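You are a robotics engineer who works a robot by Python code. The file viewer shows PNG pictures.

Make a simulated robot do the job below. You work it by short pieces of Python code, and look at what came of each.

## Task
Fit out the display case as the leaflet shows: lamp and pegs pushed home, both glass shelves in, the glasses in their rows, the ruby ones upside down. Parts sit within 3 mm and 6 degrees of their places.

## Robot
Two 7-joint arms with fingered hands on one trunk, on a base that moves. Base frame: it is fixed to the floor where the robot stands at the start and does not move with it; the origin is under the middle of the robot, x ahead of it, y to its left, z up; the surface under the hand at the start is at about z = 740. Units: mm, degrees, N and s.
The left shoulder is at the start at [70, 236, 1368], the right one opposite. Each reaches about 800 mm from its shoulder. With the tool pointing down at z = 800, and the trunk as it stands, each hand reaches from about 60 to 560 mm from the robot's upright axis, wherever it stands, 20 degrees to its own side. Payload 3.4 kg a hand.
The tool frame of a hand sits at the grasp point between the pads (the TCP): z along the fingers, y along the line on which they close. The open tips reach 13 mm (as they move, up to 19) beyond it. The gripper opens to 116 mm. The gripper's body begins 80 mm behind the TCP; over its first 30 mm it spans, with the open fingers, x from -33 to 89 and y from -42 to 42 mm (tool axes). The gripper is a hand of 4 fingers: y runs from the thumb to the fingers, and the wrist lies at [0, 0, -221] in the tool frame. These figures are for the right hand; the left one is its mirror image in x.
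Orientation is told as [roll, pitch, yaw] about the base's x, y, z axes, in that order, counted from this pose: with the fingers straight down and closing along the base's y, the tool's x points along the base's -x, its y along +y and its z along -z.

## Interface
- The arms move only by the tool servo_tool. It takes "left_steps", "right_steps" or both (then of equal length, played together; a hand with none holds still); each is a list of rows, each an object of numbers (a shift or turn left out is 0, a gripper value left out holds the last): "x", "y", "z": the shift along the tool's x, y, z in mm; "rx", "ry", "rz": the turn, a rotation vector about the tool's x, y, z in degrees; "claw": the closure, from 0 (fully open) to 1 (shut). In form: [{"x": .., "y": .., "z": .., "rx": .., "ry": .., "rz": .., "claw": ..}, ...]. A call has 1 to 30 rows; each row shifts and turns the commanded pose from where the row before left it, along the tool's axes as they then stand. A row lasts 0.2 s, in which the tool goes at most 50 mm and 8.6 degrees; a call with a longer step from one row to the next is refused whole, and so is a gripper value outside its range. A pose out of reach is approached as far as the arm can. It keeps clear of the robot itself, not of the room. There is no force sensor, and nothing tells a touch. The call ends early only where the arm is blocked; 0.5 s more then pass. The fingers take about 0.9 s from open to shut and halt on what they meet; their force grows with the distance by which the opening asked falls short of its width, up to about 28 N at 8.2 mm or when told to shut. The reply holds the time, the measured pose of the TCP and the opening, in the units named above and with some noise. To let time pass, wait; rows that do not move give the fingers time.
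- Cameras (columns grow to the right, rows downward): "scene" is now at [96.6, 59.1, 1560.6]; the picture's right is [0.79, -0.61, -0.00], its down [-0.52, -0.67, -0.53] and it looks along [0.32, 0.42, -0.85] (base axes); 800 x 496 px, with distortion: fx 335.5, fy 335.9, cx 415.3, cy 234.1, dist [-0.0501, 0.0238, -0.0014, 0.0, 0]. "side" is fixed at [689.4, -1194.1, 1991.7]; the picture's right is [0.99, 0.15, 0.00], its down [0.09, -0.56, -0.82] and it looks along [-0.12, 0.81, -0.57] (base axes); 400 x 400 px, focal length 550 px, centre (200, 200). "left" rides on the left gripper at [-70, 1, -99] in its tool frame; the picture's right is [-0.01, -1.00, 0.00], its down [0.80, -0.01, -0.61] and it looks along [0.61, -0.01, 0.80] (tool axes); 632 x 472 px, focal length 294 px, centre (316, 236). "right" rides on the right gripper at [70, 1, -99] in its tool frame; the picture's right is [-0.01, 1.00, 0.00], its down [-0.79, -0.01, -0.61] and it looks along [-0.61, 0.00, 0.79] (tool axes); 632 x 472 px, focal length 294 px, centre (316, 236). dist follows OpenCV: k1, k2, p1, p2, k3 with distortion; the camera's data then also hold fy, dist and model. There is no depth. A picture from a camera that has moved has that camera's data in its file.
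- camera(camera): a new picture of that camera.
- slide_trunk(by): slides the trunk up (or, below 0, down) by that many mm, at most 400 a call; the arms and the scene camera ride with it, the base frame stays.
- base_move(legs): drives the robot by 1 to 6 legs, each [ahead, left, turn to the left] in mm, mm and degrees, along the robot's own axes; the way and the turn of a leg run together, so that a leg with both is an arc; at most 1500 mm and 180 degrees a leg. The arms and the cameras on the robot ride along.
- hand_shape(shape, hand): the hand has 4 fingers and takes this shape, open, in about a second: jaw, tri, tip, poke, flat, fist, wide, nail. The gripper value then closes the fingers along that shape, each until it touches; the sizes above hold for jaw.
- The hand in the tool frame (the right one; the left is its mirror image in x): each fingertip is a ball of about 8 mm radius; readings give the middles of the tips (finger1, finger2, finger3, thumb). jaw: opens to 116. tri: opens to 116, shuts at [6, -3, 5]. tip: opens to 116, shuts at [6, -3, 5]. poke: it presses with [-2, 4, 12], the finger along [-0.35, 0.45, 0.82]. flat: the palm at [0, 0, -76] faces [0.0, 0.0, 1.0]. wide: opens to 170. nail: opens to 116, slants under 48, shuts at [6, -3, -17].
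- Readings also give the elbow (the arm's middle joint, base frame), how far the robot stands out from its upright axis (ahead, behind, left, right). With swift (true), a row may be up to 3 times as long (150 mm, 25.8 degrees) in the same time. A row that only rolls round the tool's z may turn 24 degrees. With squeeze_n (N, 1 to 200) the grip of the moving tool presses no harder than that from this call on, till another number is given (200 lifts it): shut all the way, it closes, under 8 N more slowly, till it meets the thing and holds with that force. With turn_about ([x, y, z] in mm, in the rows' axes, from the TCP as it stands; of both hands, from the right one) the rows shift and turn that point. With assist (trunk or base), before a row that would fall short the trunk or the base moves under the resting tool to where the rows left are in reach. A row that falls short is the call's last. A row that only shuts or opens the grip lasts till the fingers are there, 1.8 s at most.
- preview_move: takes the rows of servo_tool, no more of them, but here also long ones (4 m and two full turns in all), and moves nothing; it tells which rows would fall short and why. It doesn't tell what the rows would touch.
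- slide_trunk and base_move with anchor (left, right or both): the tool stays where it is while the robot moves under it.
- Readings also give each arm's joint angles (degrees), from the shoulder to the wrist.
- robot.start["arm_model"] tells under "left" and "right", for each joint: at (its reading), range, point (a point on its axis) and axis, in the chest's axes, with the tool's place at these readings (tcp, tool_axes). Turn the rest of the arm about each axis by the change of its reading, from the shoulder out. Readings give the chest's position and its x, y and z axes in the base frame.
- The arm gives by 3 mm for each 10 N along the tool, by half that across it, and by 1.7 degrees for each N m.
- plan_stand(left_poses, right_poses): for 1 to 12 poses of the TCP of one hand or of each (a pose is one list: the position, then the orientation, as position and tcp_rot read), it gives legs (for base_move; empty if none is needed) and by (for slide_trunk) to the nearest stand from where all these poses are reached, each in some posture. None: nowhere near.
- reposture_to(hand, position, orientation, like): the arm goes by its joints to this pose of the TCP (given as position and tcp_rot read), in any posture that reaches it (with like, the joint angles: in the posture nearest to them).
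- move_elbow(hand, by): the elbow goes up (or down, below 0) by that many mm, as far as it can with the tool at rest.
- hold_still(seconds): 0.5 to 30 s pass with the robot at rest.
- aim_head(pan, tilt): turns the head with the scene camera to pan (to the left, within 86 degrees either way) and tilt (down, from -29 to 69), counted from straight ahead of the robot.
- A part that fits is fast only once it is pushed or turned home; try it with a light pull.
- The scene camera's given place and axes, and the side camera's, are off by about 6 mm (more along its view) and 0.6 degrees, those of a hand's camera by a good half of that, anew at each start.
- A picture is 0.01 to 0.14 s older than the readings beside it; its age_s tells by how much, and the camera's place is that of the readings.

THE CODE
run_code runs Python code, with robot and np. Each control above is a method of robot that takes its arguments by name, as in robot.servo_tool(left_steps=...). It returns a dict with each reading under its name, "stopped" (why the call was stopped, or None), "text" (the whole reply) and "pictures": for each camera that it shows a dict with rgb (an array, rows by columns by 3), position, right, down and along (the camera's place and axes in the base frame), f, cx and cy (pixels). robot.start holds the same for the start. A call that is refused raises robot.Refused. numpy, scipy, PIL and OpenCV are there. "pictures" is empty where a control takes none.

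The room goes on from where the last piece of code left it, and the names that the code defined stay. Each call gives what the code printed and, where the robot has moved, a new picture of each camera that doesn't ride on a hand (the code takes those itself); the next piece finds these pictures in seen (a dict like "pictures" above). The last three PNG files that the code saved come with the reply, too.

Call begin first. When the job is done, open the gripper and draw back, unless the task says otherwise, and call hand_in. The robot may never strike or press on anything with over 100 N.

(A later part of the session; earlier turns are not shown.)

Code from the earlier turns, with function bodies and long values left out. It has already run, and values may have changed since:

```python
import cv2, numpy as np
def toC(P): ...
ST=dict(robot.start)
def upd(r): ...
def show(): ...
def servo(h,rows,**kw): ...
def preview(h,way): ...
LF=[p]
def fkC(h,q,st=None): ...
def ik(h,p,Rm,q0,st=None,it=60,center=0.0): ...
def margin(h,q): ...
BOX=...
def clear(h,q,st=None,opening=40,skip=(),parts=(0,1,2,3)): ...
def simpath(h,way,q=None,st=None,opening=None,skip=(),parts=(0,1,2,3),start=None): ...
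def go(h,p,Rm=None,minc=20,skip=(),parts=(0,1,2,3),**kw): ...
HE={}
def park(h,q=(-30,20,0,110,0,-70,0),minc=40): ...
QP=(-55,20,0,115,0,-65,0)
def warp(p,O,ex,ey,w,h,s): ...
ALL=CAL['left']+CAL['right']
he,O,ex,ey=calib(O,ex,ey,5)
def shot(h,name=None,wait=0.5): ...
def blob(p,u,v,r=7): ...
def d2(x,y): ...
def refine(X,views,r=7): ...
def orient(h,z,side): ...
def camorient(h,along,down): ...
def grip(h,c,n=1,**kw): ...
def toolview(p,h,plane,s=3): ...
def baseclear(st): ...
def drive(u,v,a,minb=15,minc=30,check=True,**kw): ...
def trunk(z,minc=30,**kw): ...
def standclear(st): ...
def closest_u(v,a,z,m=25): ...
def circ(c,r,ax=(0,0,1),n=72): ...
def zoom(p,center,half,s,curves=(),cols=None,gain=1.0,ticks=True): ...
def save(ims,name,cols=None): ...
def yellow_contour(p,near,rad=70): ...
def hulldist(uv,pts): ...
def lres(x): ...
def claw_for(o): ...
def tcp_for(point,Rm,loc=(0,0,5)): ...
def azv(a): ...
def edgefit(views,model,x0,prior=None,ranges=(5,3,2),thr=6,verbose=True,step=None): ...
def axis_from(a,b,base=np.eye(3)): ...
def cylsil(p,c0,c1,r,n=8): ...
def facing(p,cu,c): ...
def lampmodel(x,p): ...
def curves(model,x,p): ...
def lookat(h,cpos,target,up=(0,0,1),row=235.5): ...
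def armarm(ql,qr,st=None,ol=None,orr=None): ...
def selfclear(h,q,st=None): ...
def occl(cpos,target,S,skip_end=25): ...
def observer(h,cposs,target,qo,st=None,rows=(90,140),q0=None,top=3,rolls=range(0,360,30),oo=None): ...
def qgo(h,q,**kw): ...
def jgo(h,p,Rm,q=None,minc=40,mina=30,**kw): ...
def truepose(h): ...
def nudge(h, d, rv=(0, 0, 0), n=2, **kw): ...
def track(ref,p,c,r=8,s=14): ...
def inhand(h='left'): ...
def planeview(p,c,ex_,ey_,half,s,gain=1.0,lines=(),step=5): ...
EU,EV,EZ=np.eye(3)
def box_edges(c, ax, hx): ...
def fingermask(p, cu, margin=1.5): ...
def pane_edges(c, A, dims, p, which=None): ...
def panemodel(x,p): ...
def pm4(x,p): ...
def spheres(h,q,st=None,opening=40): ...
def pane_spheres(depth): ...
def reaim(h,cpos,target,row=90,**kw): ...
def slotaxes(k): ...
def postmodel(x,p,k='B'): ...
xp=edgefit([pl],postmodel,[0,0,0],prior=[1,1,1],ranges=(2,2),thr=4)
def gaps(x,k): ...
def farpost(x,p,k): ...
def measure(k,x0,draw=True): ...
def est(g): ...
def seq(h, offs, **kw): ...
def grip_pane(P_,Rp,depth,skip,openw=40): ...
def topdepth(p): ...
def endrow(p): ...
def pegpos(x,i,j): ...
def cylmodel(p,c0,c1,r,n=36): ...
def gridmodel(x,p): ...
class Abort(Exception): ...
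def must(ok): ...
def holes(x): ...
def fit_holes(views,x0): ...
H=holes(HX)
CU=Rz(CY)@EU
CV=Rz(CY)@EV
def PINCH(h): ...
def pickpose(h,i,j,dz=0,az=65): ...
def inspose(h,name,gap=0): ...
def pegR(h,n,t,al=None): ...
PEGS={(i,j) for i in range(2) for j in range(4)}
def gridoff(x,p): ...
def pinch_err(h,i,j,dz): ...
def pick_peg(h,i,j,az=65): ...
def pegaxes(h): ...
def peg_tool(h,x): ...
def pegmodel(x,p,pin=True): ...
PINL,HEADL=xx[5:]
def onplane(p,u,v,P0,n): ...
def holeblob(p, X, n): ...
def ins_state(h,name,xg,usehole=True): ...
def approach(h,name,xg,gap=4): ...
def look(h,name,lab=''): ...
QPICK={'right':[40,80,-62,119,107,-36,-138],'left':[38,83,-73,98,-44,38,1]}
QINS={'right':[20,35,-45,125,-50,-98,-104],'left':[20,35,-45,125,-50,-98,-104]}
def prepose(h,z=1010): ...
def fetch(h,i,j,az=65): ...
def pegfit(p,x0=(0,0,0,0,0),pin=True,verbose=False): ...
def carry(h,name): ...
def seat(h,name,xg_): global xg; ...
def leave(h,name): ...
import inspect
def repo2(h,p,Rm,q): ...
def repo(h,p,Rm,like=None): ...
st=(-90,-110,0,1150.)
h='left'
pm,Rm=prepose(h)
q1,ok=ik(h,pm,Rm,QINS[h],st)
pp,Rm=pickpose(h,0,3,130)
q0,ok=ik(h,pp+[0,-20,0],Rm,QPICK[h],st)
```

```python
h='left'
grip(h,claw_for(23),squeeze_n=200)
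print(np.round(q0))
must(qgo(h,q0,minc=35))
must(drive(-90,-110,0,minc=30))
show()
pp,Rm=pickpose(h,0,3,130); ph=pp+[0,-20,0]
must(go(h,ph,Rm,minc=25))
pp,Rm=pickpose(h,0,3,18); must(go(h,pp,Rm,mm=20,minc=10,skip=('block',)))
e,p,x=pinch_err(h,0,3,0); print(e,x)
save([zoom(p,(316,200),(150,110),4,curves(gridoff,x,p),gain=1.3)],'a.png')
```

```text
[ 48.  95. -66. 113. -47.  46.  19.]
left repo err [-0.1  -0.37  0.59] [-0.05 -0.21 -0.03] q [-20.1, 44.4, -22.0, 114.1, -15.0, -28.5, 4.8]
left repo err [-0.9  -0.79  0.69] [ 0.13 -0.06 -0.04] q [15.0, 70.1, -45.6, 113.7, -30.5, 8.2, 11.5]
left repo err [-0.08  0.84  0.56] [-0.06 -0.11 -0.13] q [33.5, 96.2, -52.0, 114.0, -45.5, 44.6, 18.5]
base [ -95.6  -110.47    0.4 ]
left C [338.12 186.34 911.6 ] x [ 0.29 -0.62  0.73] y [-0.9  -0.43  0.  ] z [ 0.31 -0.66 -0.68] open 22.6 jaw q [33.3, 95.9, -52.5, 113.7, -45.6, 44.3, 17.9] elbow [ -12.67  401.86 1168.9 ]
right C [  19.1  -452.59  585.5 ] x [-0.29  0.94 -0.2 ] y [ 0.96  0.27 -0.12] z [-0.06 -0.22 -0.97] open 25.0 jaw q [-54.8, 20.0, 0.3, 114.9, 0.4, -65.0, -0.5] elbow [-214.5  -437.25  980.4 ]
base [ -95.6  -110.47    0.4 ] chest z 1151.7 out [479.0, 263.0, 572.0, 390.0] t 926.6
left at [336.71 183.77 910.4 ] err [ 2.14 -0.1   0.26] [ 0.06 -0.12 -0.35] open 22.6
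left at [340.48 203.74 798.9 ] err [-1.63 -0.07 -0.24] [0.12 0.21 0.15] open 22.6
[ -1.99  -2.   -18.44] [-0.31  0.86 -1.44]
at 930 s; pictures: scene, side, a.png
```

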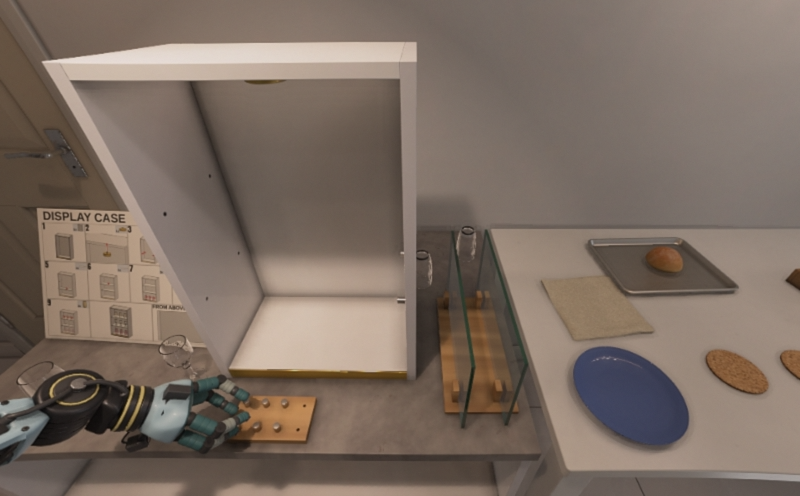

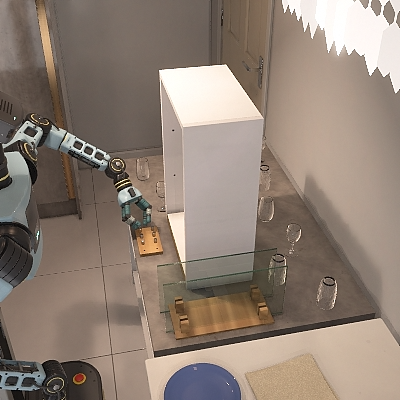

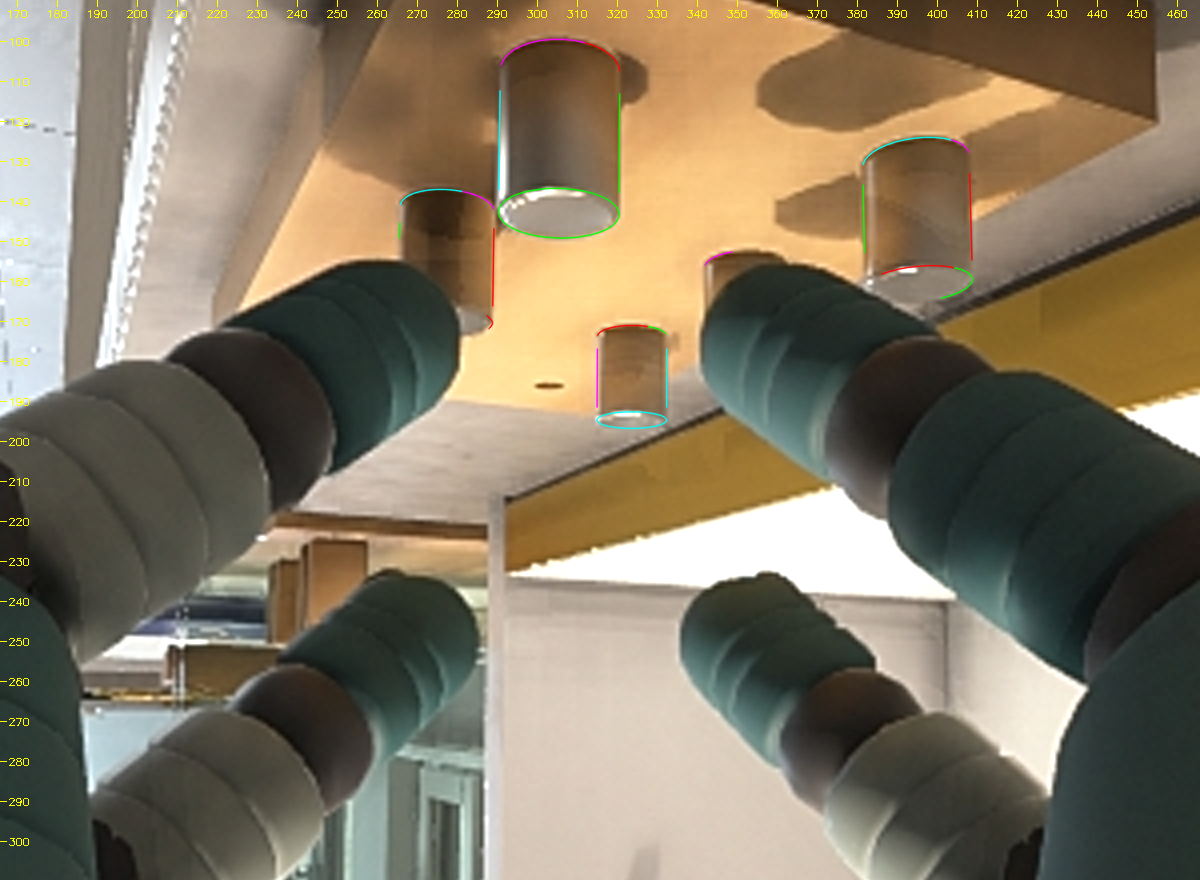

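```python
ims=[]
h='left'; i,j=0,3
p,x=pick_peg(h,i,j,65)
ims.append(zoom(p,(310,160),(40,45),5,curves(gridoff,x,p),gain=1.2))
servo(h,[{'claw':claw_for(15)}]); o=grip(h,1,squeeze_n=20)
p2=shot(h); ims.append(zoom(p2,(310,160),(40,45),5,gain=1.2))
nudge(h,(0,0,10),n=4); nudge(h,(0,0,14),n=3); p3=shot(h); PEGS.discard((i,j))
xg=edgefit([p3],pegmodel,[0,0,-0.3,0,0],prior=[.3,1,1,1,3],ranges=(4,2,2),thr=4); print('opening',o,ST[h+'_opening'])
ims.append(zoom(p3,(310,160),(40,45),5,curves(pegmodel,xg,p3),gain=1.2))
save(ims,'a.png',3)
```

```text
hover [ -2.01  -2.04 -18.51] [-0.26  0.85 -1.47]
 err t,y,z [-0.68  0.83 -6.4 ] [-0.24  0.77 -1.11]
 err t,y,z [-0.17 -1.09 -0.6 ] [-0.73  1.35 -1.63]
edgefit [-0.49 -0.49  0.01  2.83  3.44] n 77 med 0.18 inl 0.94
opening 13.9 13.4
at 939 s; pictures: scene, side, a.png
```

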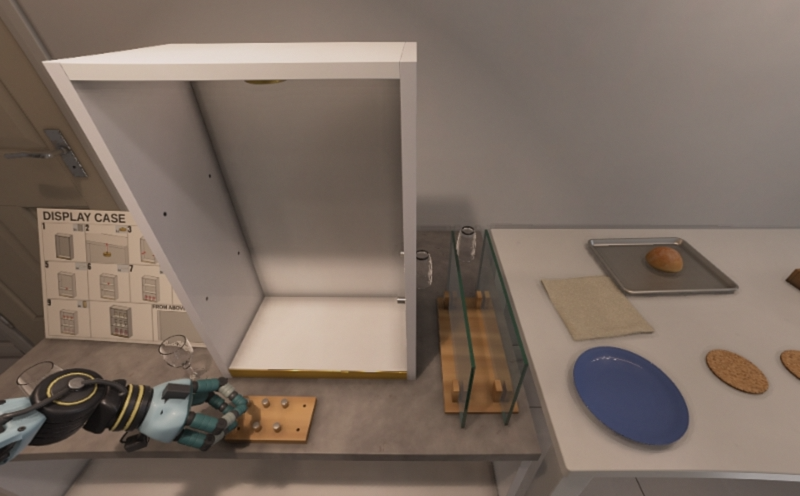

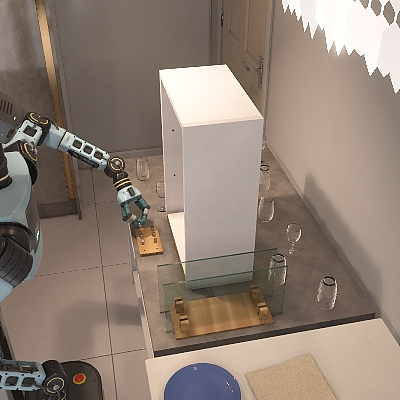

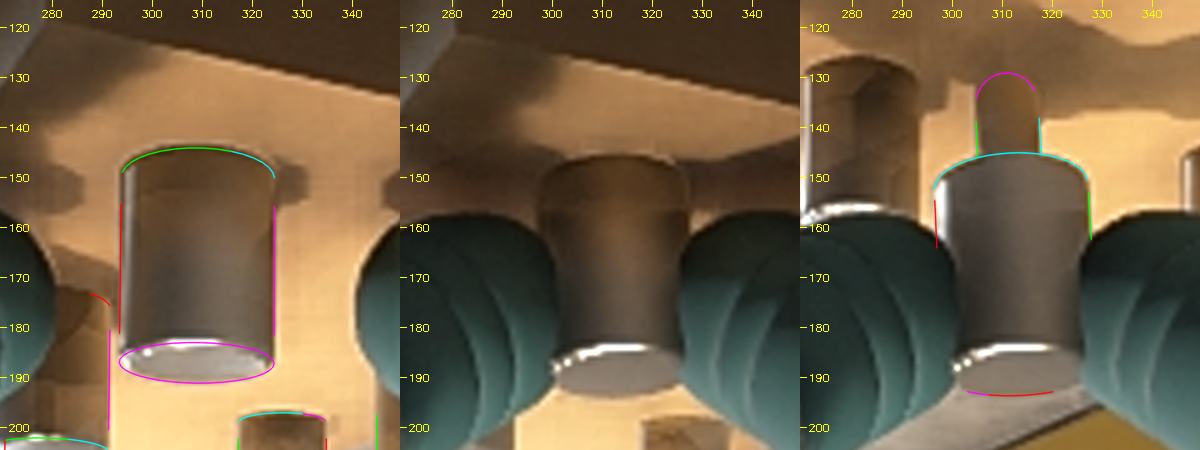

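```python
must(go(h,ph,Rm,mm=25,minc=5,skip=('block',),quiet=True))
carry(h,'LBL'); show()
p=shot(h); save([p['rgb']],'a.png')
print(pegfit(p,xg))
```

```text
REFUSED it found no way there; nothing moved
Traceback (most recent call last):
  File "code121", line 2, in <module>
    carry(h,'LBL'); show()
    ~~~~~^^^^^^^^^
  File "code109", line 21, in carry
    pm,Rm=prepose(h); q,ok=ik(h,pm,Rm,QINS[h]); must(ok); must(jgo(h,pm,Rm,q,minc=35))
                                                          ~~~~^^^^^^^^^^^^^^^^^^^^^^^^
  File "code97", line 4, in must
    if not ok: raise Abort('step not done')
               ^^^^^^^^^^^^^^^^^^^^^^^^^^^^
Abort: step not done
at 941 s; pictures: scene, side
```

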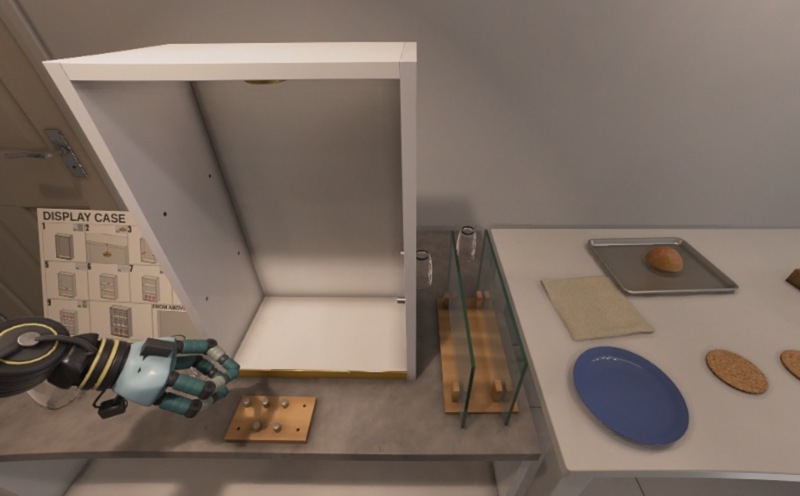

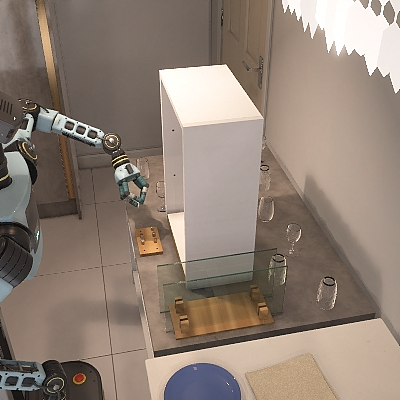

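```python
show()
qa=np.array(ST['left_joint angles'],float); pm,Rm=prepose(h); qb,ok=ik(h,pm,Rm,QINS[h])
for t in np.linspace(0,1,9):
    q=qa+(qb-qa)*t; pp,Rr,_,_=fkC(h,q); print(round(t,2),np.round(q),np.round(pp),np.round(Rr[:,2],2),clear(h,q,None,13),round(selfclear(h,q,None)))
print('cart',simpath(h,[(pm,Rm)]))
print(preview(h,[(pm,Rm)]))
```

```text
left C [336.79 183.42 909.5 ] x [ 0.28 -0.62  0.73] y [-0.91 -0.42 -0.  ] z [ 0.31 -0.66 -0.68] open 13.3 jaw q [31.6, 95.3, -50.8, 113.6, -46.1, 44.1, 17.8] elbow [  -9.95  402.   1163.7 ]
right C [  18.78 -452.58  585.6 ] x [-0.29  0.94 -0.2 ] y [ 0.96  0.27 -0.12] z [-0.06 -0.22 -0.97] open 25.0 jaw q [-54.9, 20.0, 0.3, 114.9, 0.4, -65.0, -0.5] elbow [-214.5  -437.25  980.4 ]
base [ -95.56 -110.37    0.4 ] chest z 1150.0 out [474.0, 263.0, 572.0, 390.0] t 940.7
0.0 [ 32.  95. -51. 114. -46.  44.  18.] [333. 181. 911.] [ 0.31 -0.66 -0.68] (80.2, 'case_l', 3) 276
0.12 [ 30.  88. -50. 115. -47.  26.   2.] [389. 140. 923.] [ 0.53 -0.67 -0.51] (74.6, 'case_l', 3) 266
0.25 [ 29.  80. -50. 116. -48.   7. -14.] [435. 109. 948.] [ 0.71 -0.63 -0.31] (58.6, 'case_l', 2) 246
0.38 [ 27.  72. -50. 118. -49. -11. -30.] [466.  93. 980.] [ 0.85 -0.51 -0.1 ] (60.3, 'case_l', 2) 223
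0.5 [ 26.  65. -49. 119. -50. -29. -46.] [ 484.   93. 1011.] [ 0.94 -0.32  0.08] (69.5, 'case_l', 2) 199
0.62 [ 25.  57. -49. 120. -51. -47. -61.] [ 486.  107. 1032.] [ 0.98 -0.08  0.2 ] (81.5, 'case_l', 2) 174
0.75 [ 23.  49. -48. 122. -52. -66. -77.] [ 472.  130. 1040.] [0.95 0.2  0.22] (105.4, 'case_l', 2) 150
0.88 [ 22.  42. -48. 123. -53. -84. -93.] [ 444.  153. 1032.] [0.87 0.47 0.15] (94.0, 'case_l', 3) 126
1.0 [  21.   34.  -48.  125.  -54. -102. -109.] [ 401.  169. 1010.] [ 0.73  0.69 -0.  ] (92.0, 'case_l', 3) 104
cart (np.False_, (75.6, 'case_l', 3), array([ 117.72,   18.89, -146.  ,  124.61, -142.42,  114.  ,  151.91]), 1.0)
left hand would fall short: row 1 (row 1: joint 4 at its end (1 is at the shoulder); short by 63.0 mm and 57.0 degrees; another posture of the arm reaches the last pose; with assist the robot looks for a place from which the rows are in reach)
left fingertips at the last pose, as now bent (base frame): [[300.0, 312.0, 1001.0], [333.0, 294.0, 1005.0], [333.0, 294.0, 1015.0], [300.0, 312.0, 1023.0]]
at 941 s; pictures: scene, side
```

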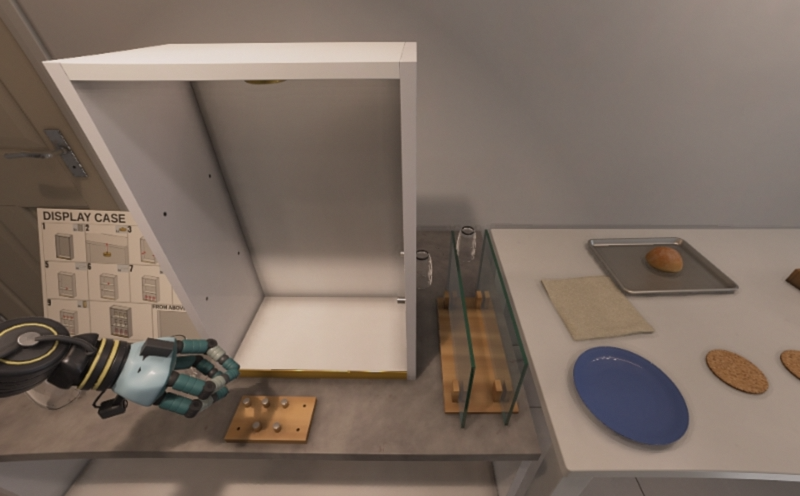

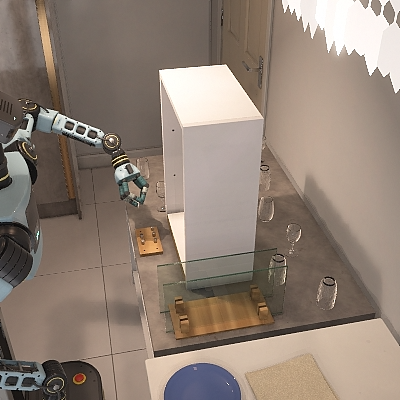

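```python
def via(h,qa,qb,n=400,sig=(15,15,15,8,15,10,10),seed=0):
    rng=np.random.default_rng(seed); best=(-1e9,None)
    BOX['_full']=((438,-105,740),(668,294,1328))
    try:
        for k in range(n):
            qm=(qa+qb)/2+rng.normal(size=7)*sig if k<n//2 or best[1] is None else best[1]+rng.normal(size=7)*np.array(sig)*0.3
            m=margin(h,qm)
            if m<6: continue
            qs=[qa+(qm-qa)*t for t in (.33,.66,1)]+[qm+(qb-qm)*t for t in(.33,.66)]
            c=min(clear(h,q,None,20)[0] for q in qs); s=min(selfclear(h,q,None) for q in qs[2::2])
            sc=min(c,70)+min(s,60)*0.5-0.05*np.abs(qm-(qa+qb)/2).sum()-max(0,15-abs(qm[5]))
            if sc>best[0]: best=(sc,qm,c,s)
    finally: BOX.pop('_full')
    return best
b=via(h,qa,qb); print(b)
QVIA={'left':b[1]}
print(fkC(h,b[1])[0])
must(qgo(h,b[1],minc=35)); must(jgo(h,pm,Rm,qb,minc=35))
pp,Rm=inspose(h,'LBL',55); must(go(h,pp-20*CU,Rm,minc=10))
p=shot(h); save([p['rgb']],'a.png')
print(pegfit(p,xg))
```

```text
(np.float64(86.05837218757401), array([   6.2 ,   95.15, -116.79,  137.66,  -69.96,  -17.5 ,  -44.92]), 64.5, 60.166178006727534)
[-112.4    88.99  736.63]
left repo err [-0.24  0.29  0.29] [ 0.17 -0.01  0.05] q [10.0, 95.6, -76.1, 126.3, -55.7, 11.6, -15.9]
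left repo err [0.82 0.58 0.23] [-0.07  0.02  0.02] q [1.4, 95.0, -113.1, 138.3, -69.4, -18.9, -46.0]
left repo err [-0.56 -0.15  1.17] [-0.03 -0.07  0.03] q [9.8, 64.4, -79.5, 131.7, -61.8, -60.7, -78.0]
REFUSED it found no way there; nothing moved
left at [601.46 195.07 938.  ] err [-0.75 -0.94  0.29] [ 0.14 -0.   -0.17] open 13.0
[-0.49 -0.97  0.43  2.75  1.66]
at 953 s; pictures: scene, side, a.png
```

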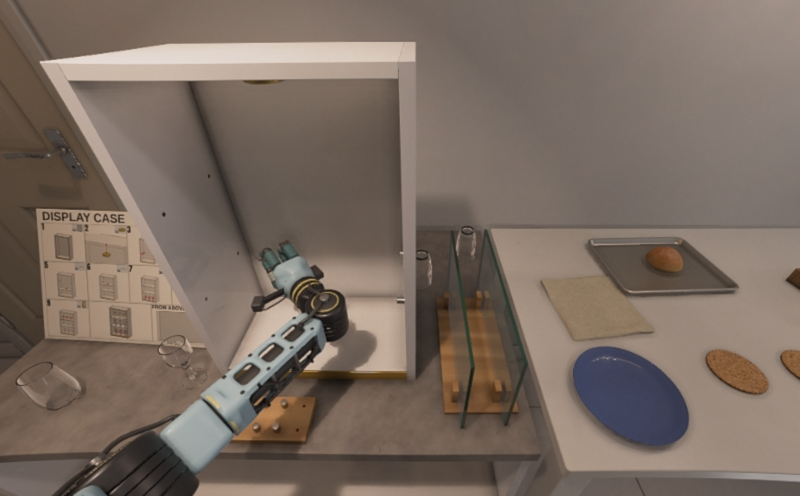

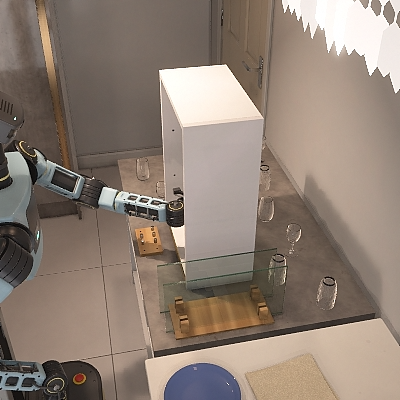

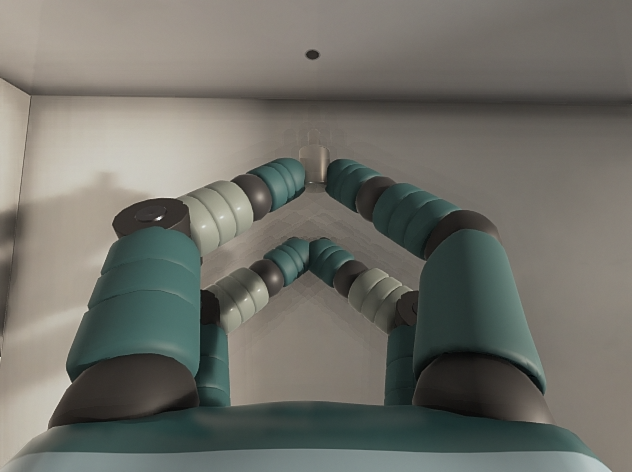

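```python
xg_keep=xg.copy()
ims=[zoom(p,(312,160),(40,45),5,gain=1.5)]
s=approach(h,'LBL',xg)
ims.append(zoom(s['p'],(312,160),(40,50),5,gain=1.5)); ims.append(zoom(s['p'],(312,160),(40,50),5,curves(pegmodel,s['xg'],s['p']),gain=1.5))
save(ims,'a.png',3)
```

```text
e(t,z,n) [ 6.99 -0.33  7.23] tilt [ 2.85 -2.74] xg [-1.77 -0.98  0.22  2.92  2.73] corr None
 e(t,z,n) [-1.69 -1.45  7.3 ] tilt [ 2.59 -2.05] xg [-1.46 -0.79  0.42  2.67  2.02] corr [-1.16  2.02 -0.25]
 e(t,z,n) [-0.2  -0.74  5.31] tilt [ 3.06 -2.09] xg [-1.35 -0.78  0.46  3.11  2.01] corr [-0.93  1.7  -0.59]
 e(t,z,n) [-1.44  0.01  3.36] tilt [ 2.98 -2.05] xg [-1.38 -0.79  0.46  3.08  2.02] corr [-0.95  1.79  0.24]
 e(t,z,n) [-1.17  0.49  3.47] tilt [ 3.22 -1.7 ] xg [-0.53 -0.75  0.77  3.25  1.67] corr [-1.14  2.15  0.22]
at 965 s; pictures: scene, side, a.png
```

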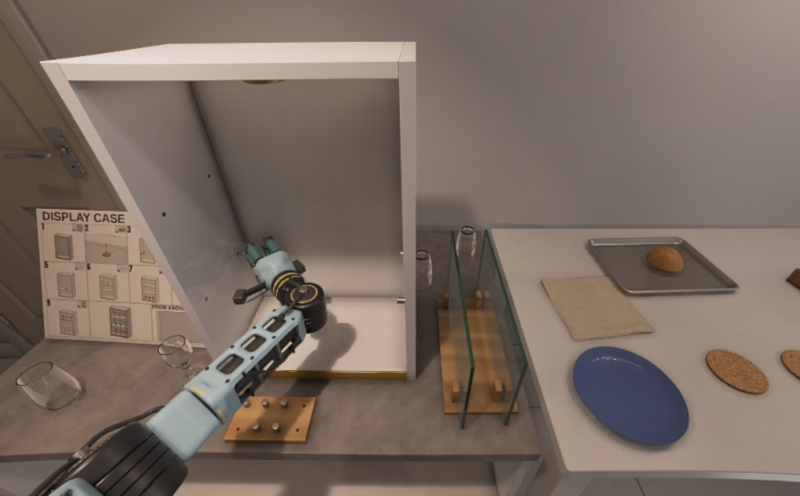

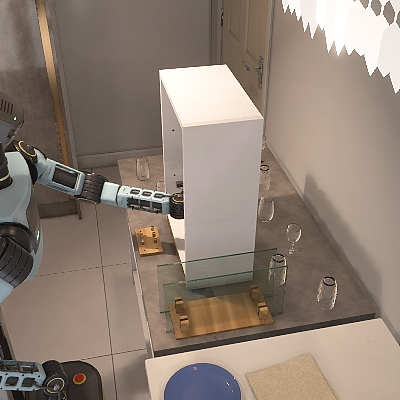

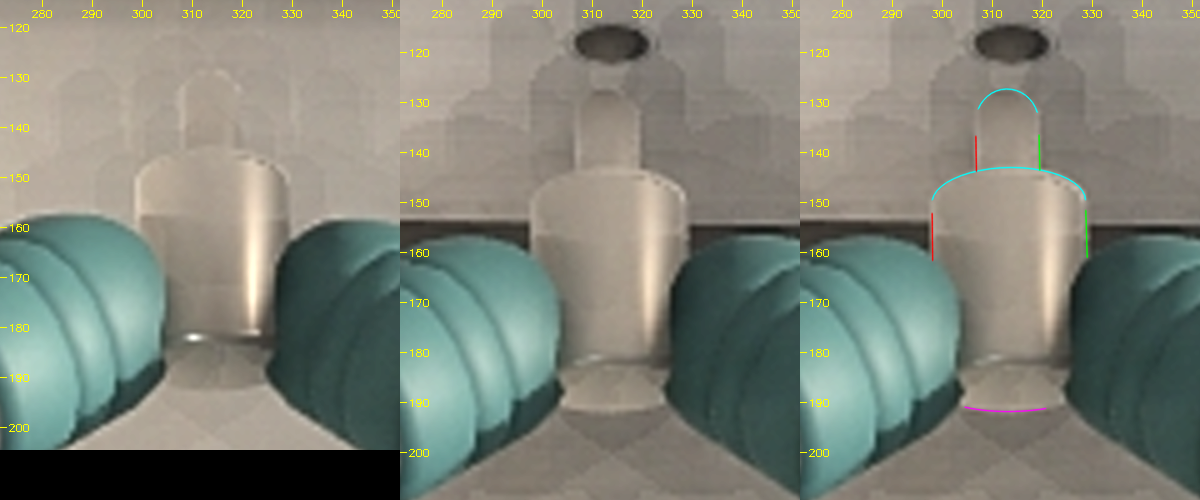

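```python
def seat_in(h,name,s):
    global xg
    n=s['n']; xg=s['xg']; e=s['e']; must(abs(e[0])<1.5 and abs(e[1])<1.2)
    ims.append(zoom(s['p'],(310,160),(40,45),5,gain=1.3))
    tn=lambda s:(s['p']['tcp']-inspose(h,name)[0])@n
    nudge(h,(e[2]+4)*n+0.7*(e[0]*CU+e[1]*EZ),n=4); s=ins_state(h,name,xg,False); print(' in',s['es'],s['xg'],'tcp n',round(tn(s),2)); over=-5.1
    ims.append(zoom(s['p'],(310,160),(40,45),5,gain=1.3))
    must(s['es'][2]<7.3 and abs(s['xg'][2]-xg[2])<1.5)
    for d in(4,3,2,2,2,2):
        nudge(h,d*n,n=2); over+=d; s=ins_state(h,name,xg,False); print(' over',round(over,1),s['es'],'tcp n',round(tn(s),2),s['xg'][:3])
        if tn(s)>0.8 and over>3.5: break
    nudge(h,1.5*n,n=2); over+=1.5; look(h,name,'press')
    nudge(h,-(over-1.5)*n,n=3); grip(h,1,n=2,squeeze_n=3); nudge(h,-4.5*n,n=3); s=look(h,name,'pull')
    grip(h,claw_for(24),squeeze_n=200); nudge(h,-13*n-3*CU,n=3); p=shot(h)
    m=lambda x,p:[(c if isinstance(c,tuple) else (c,np.ones(len(c),bool))) for c in cylmodel(p,H[name]-14.7*n+x[0]*n+x[1]*EZ,H[name]+x[0]*n+x[1]*EZ,5.9)]
    xx=edgefit([p],m,[1.5 if h=='left' else 0,0],prior=[2,2],ranges=(4,2),thr=4); ims.append(zoom(p,H[name]-5*n,(40,45),5,gain=1.3))
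    BOX['peg'+name]=(tuple(np.minimum(H[name],H[name]-14.7*n)-[6,0,6]),tuple(np.maximum(H[name],H[name]-14.7*n)+[6,0,6]))
def seat(h,name,xg_): seat_in(h,name,approach(h,name,xg_))
ims=[]
try: seat_in(h,'LBL',s)
except Abort: print('ABORT')
save(ims,'a.png',5)
```

```text
in [ 2.27 -0.41  5.15] [-0.53 -0.89  0.65 10.8   1.58] tcp n -5.78
 over -1.1 [ 2.   -1.17  3.52] tcp n -3.76 [-0.52 -0.77  0.26]
 over 1.9 [ 2.2  -0.35  3.19] tcp n -3.07 [-0.52 -0.75 -0.11]
 over 3.9 [ 2.33 -0.3   2.92] tcp n -2.78 [-0.52 -0.71 -0.14]
 over 5.9 [ 3.35 -0.65  1.57] tcp n -1.02 [-0.53 -0.75 -0.55]
 over 7.9 [ 3.37 -0.16 -0.2 ] tcp n -1.42 [-0.53 -2.7   2.03]
 over 9.9 [ 3.67 -1.96 -3.9 ] tcp n 3.33 [-0.54 -1.92  0.6 ]
press shoulder e [ 3.71 -1.68 -4.28] xg [-0.53 -2.65  0.93] 13.7 tcp n 3.4678824427125003
pull shoulder e [ 3.03 -0.13  3.47] xg [-0.53 -0.78  0.85] 10.1 tcp n -4.2913726194540605
edgefit [0.89 0.97] n 54 med 0.51 inl 0.65
at 987 s; pictures: scene, side, a.png
```

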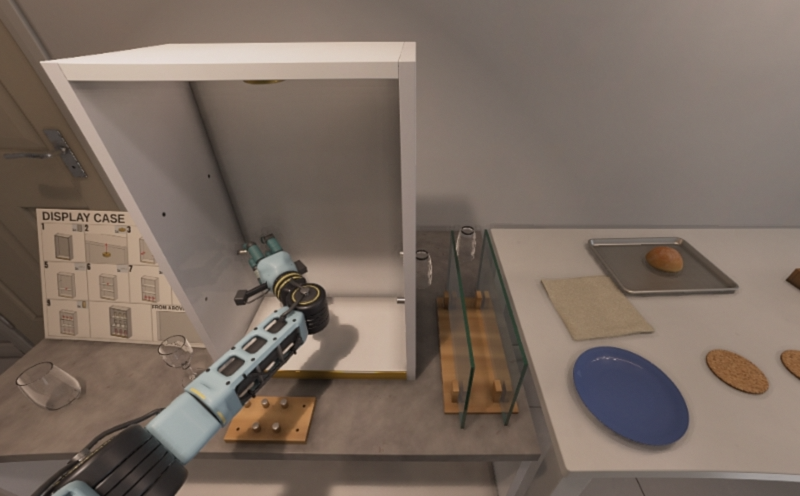

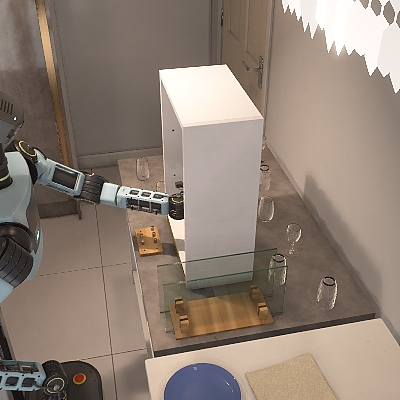

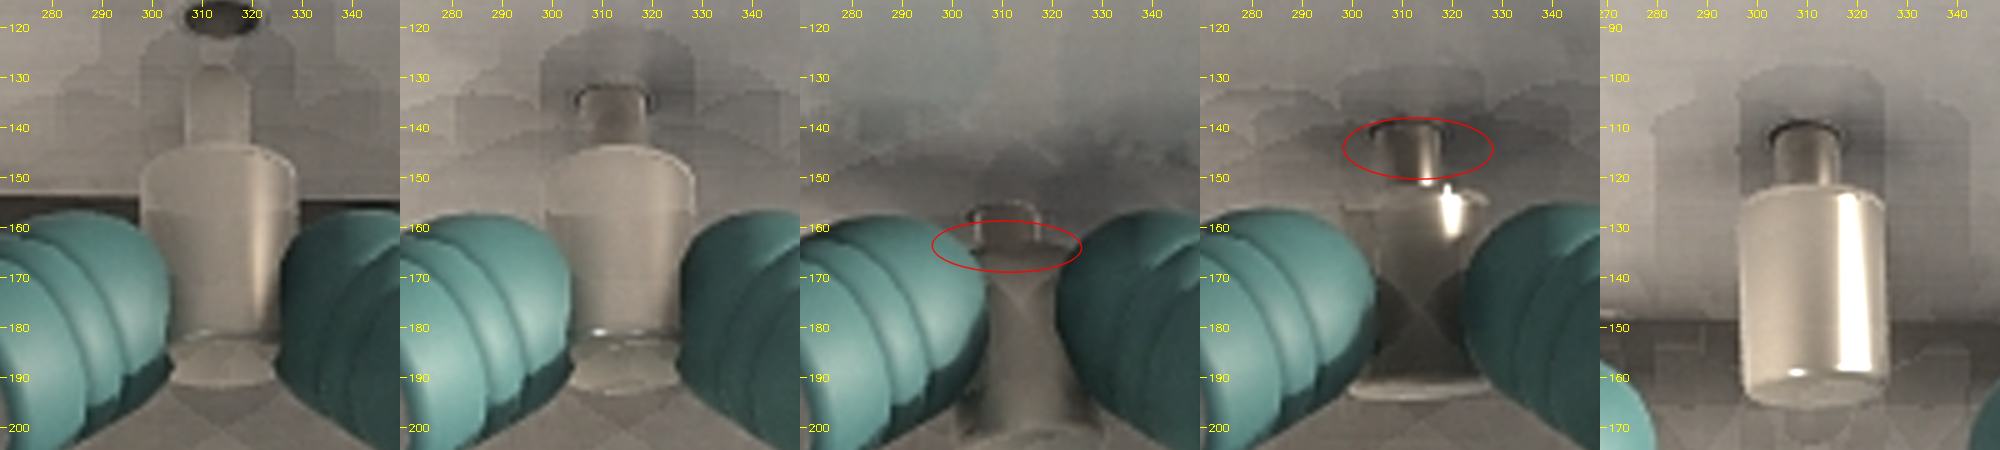

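```python
pl=shot('left'); pr=shot('right')
print(HE)
out=[]
for p in (pl,pr):
    tips=np.array([toC(t) for t in p['tips']]) if 'toC' in globals() else None
    tt=(tips-p['tcp_read'])@p['R_read']; print(p['h'],tt)
    cs=[]
    for t in tt:
        c=p['tcp']+p['R']@t; d=c-p['position']; cs.append(circ(c,8,d/np.linalg.norm(d),48))
    out.append(zoom(p,(312,205),(100,75),4,cs,gain=1.3))
save(out,'a.png',2)
```

```text
{'left': (array([-69.23,  -0.42, -97.97]), array([[-0.02,  0.8 ,  0.6 ],
       [-1.  , -0.01, -0.01],
       [-0.  , -0.6 ,  0.8 ]]), 294.0), 'right': (array([  72.55,    3.29, -101.45]), array([[-0.01, -0.79, -0.61],
       [ 1.  , -0.01, -0.01],
       [ 0.  , -0.61,  0.79]]), 294.0)}
left [[-278.2   938.41 -593.32]
 [-243.89  937.86 -576.51]
 [-227.77  938.82 -611.92]
 [-259.98  938.86 -629.16]]
right [[547.85 195.69 463.16]
 [571.06 165.23 462.16]
 [539.83 141.04 471.08]
 [517.23 171.82 472.33]]
at 988 s; pictures: scene, side, a.png
```

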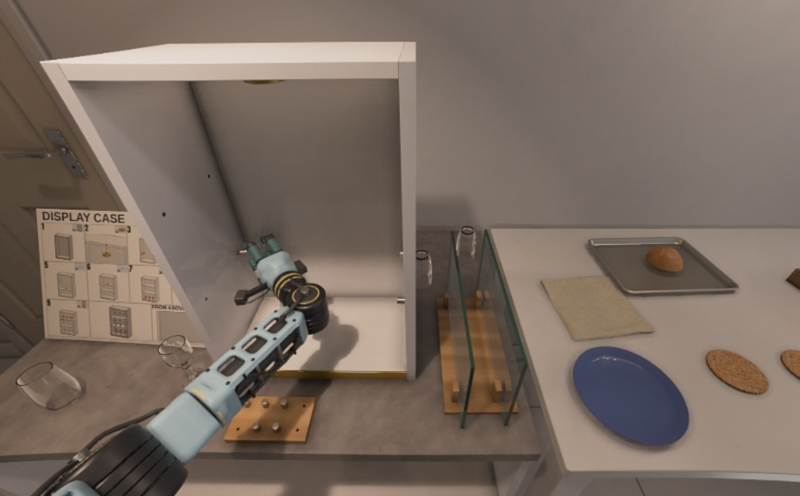

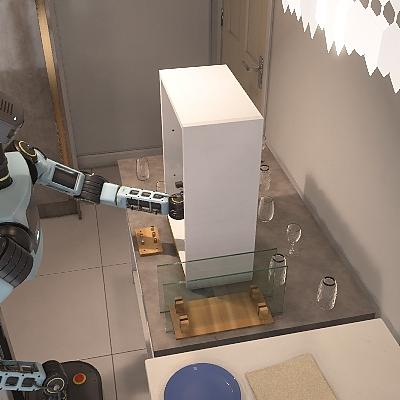

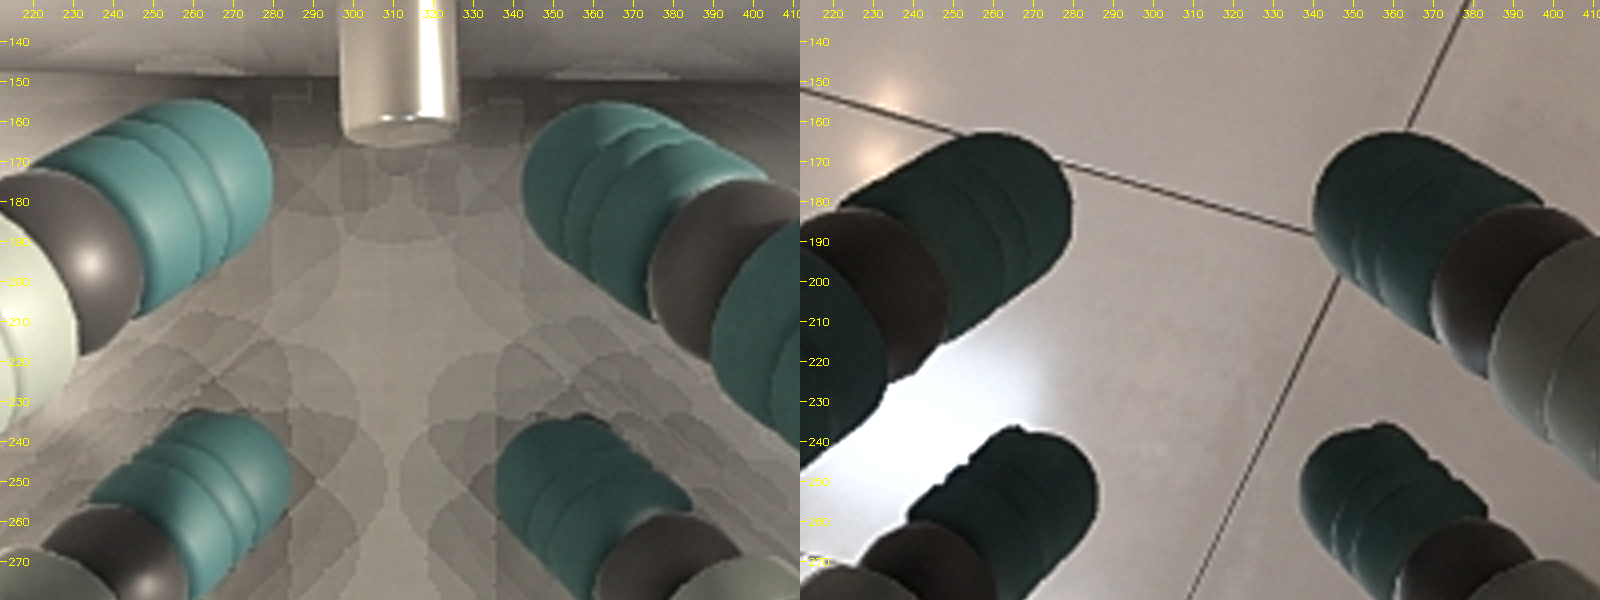

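```python
out=[]
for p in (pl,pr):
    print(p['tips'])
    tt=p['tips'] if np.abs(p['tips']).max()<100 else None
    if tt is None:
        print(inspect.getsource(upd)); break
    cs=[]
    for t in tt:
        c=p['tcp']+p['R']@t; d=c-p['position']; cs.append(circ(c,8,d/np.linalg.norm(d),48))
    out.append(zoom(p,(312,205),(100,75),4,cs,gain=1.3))
if out: save(out,'a.png',2)
print(pl['tcp'],pl['tcp_read'],pr['tcp'])
```

```text
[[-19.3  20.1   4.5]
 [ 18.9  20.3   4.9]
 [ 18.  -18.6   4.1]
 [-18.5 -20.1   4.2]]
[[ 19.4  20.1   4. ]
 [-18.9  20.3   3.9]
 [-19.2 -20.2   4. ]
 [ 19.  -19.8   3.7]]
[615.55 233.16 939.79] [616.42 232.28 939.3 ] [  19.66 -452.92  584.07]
at 988 s; pictures: a.png
```

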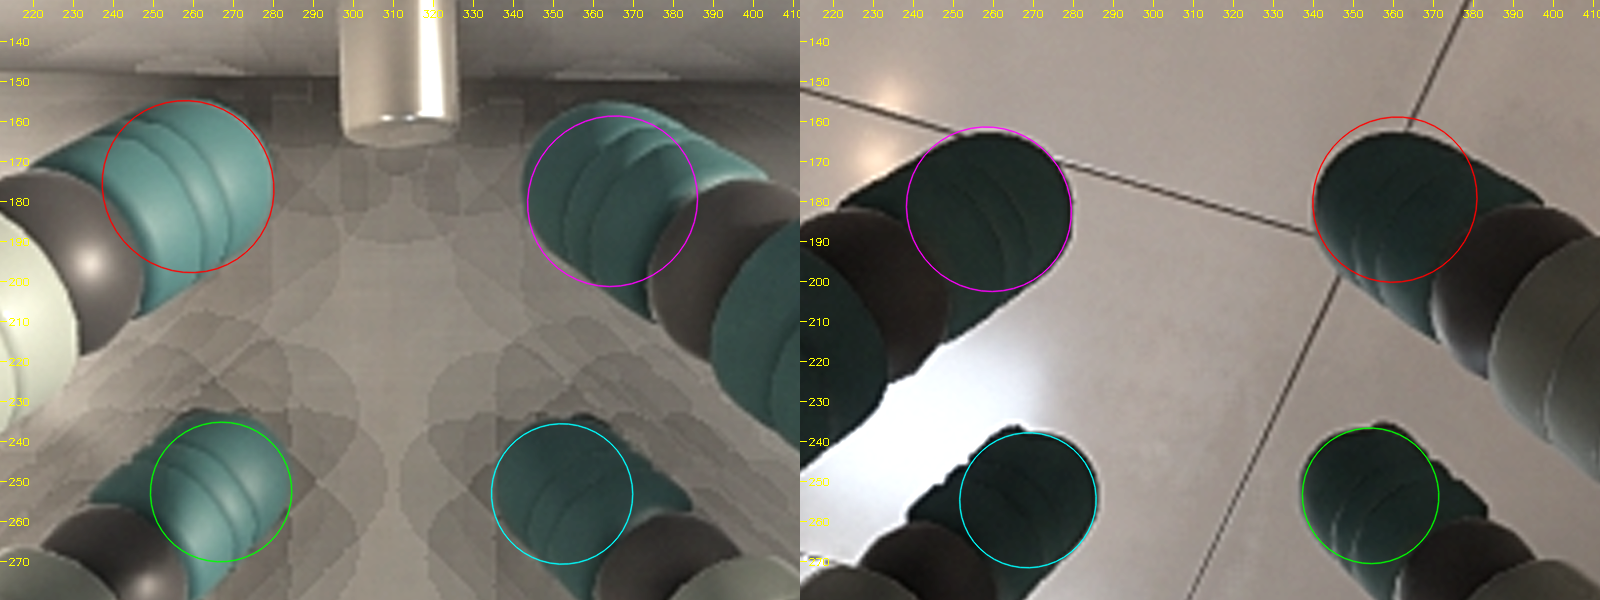

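```python
h='left'; name='LBL'; n=CV
nudge(h,-16*n,n=3); V=[shot(h)]
nudge(h,(0,0,35),n=4); V.append(shot(h))
nudge(h,(0,0,-70),n=6); V.append(shot(h))
nudge(h,(0,0,35),n=4); V.append(shot(h))
def freepeg(x,p):
    # x: hole du,dn,dz, exposure, tilt t, tilt z
    X=H[name]+x[0]*CU+x[1]*n+x[2]*EZ; a=n+np.tan(np.radians(x[4]))*CU+np.tan(np.radians(x[5]))*EZ; a/=np.linalg.norm(a)
    s=X-x[3]*a; out=[]
    out+=cylsil(p,s-14*a,s-0.5*a,5.9,16)
    cu=circ(s,5.9,a,48); out.append((cu,facing(p,cu,s)))
    cu=circ(s-HEADL*a,5.9,a,72); out.append((cu,np.ones(len(cu),bool)))
    if x[3]>3: out+=cylsil(p,s+2.8*a,X,2.45,5)
    return out
xp=edgefit(V,freepeg,[0,1,0,5,0,0],prior=[2,1,1,2,8,8],ranges=(6,4,2,2),thr=4)
save([zoom(p,H[name]-10*n,(40,45),5,gain=1.2) for p in V]+[zoom(p,H[name]-10*n,(40,45),5,curves(freepeg,xp,p)+[circ(H[name]+xp[0]*CU+xp[1]*n+xp[2]*EZ,2.8,n)],gain=1.2) for p in V],'a.png',4)
bl=[holeblob(p,H[name],n) for p in V]; print(bl)
```

```text
Traceback (most recent call last):
  File "code128", line 15, in <module>
    xp=edgefit(V,freepeg,[0,1,0,5,0,0],prior=[2,1,1,2,8,8],ranges=(6,4,2,2),thr=4)
  File "code41", line 28, in edgefit
    so=least_squares(f,x-x0,loss='cauchy',f_scale=0.5 if rg>2 else 0.35,diff_step=None,x_scale=1.0); x=x0+so.x
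ValueError: could not broadcast input array from shape (510,) into shape (550,)
at 995 s; pictures: scene, side
```

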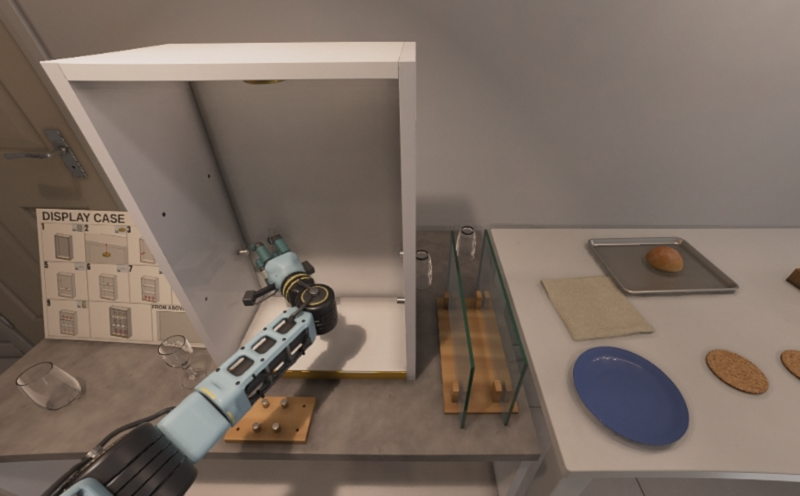

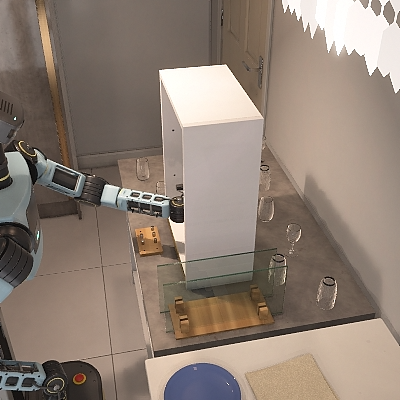

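```python
def freepeg(x,p):
    X=H[name]+x[0]*CU+x[1]*n+x[2]*EZ; a=n+np.tan(np.radians(x[4]))*CU+np.tan(np.radians(x[5]))*EZ; a/=np.linalg.norm(a)
    s=X-x[3]*a; out=[]
    out+=cylsil(p,s-14*a,s-0.5*a,5.9,16)
    cu=circ(s,5.9,a,48); out.append((cu,facing(p,cu,s)))
    cu=circ(s-HEADL*a,5.9,a,72); out.append((cu,np.ones(len(cu),bool)))
    cu=circ(X,2.9,n,40); out.append((cu,facing(p,cu,X)))
    return out
xp=edgefit(V,freepeg,[0,1.5,0,5,0,0],prior=[2,1,1,2,8,8],ranges=(4,3,2,2),thr=4)
save([zoom(p,H[name]-10*n,(40,45),5,gain=1.2) for p in V]+[zoom(p,H[name]-10*n,(40,45),5,curves(freepeg,xp,p),gain=1.2) for p in V],'a.png',4)
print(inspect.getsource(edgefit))
```

```text
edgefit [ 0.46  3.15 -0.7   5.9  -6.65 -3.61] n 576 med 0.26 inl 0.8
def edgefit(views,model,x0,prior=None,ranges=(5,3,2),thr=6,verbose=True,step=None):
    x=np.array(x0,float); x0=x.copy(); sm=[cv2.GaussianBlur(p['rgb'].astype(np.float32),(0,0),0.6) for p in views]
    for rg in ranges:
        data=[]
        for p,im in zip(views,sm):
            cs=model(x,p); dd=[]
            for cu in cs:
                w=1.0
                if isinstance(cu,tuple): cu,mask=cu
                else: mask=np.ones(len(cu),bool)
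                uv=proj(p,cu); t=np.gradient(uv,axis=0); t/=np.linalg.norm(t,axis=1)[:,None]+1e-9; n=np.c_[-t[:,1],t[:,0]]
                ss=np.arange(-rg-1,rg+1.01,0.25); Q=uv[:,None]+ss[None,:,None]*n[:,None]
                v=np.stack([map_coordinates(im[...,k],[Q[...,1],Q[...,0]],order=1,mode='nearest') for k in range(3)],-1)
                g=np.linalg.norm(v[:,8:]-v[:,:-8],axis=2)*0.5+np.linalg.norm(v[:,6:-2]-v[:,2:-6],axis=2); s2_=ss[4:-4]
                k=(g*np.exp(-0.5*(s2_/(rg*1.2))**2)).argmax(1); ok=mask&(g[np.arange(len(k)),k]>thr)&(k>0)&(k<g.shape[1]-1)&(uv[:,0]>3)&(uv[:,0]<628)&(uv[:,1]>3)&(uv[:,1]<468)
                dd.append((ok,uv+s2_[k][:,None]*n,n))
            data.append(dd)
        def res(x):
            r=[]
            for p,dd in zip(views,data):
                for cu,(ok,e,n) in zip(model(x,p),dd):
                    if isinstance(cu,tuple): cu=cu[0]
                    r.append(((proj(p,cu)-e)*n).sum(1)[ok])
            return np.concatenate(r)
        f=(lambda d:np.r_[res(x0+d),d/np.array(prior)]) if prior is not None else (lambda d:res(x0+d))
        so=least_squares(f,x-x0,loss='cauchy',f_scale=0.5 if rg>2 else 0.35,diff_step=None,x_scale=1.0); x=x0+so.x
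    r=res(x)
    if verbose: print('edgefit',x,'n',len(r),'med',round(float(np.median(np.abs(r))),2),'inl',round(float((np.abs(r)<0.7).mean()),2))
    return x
at 995 s; pictures: a.png
```

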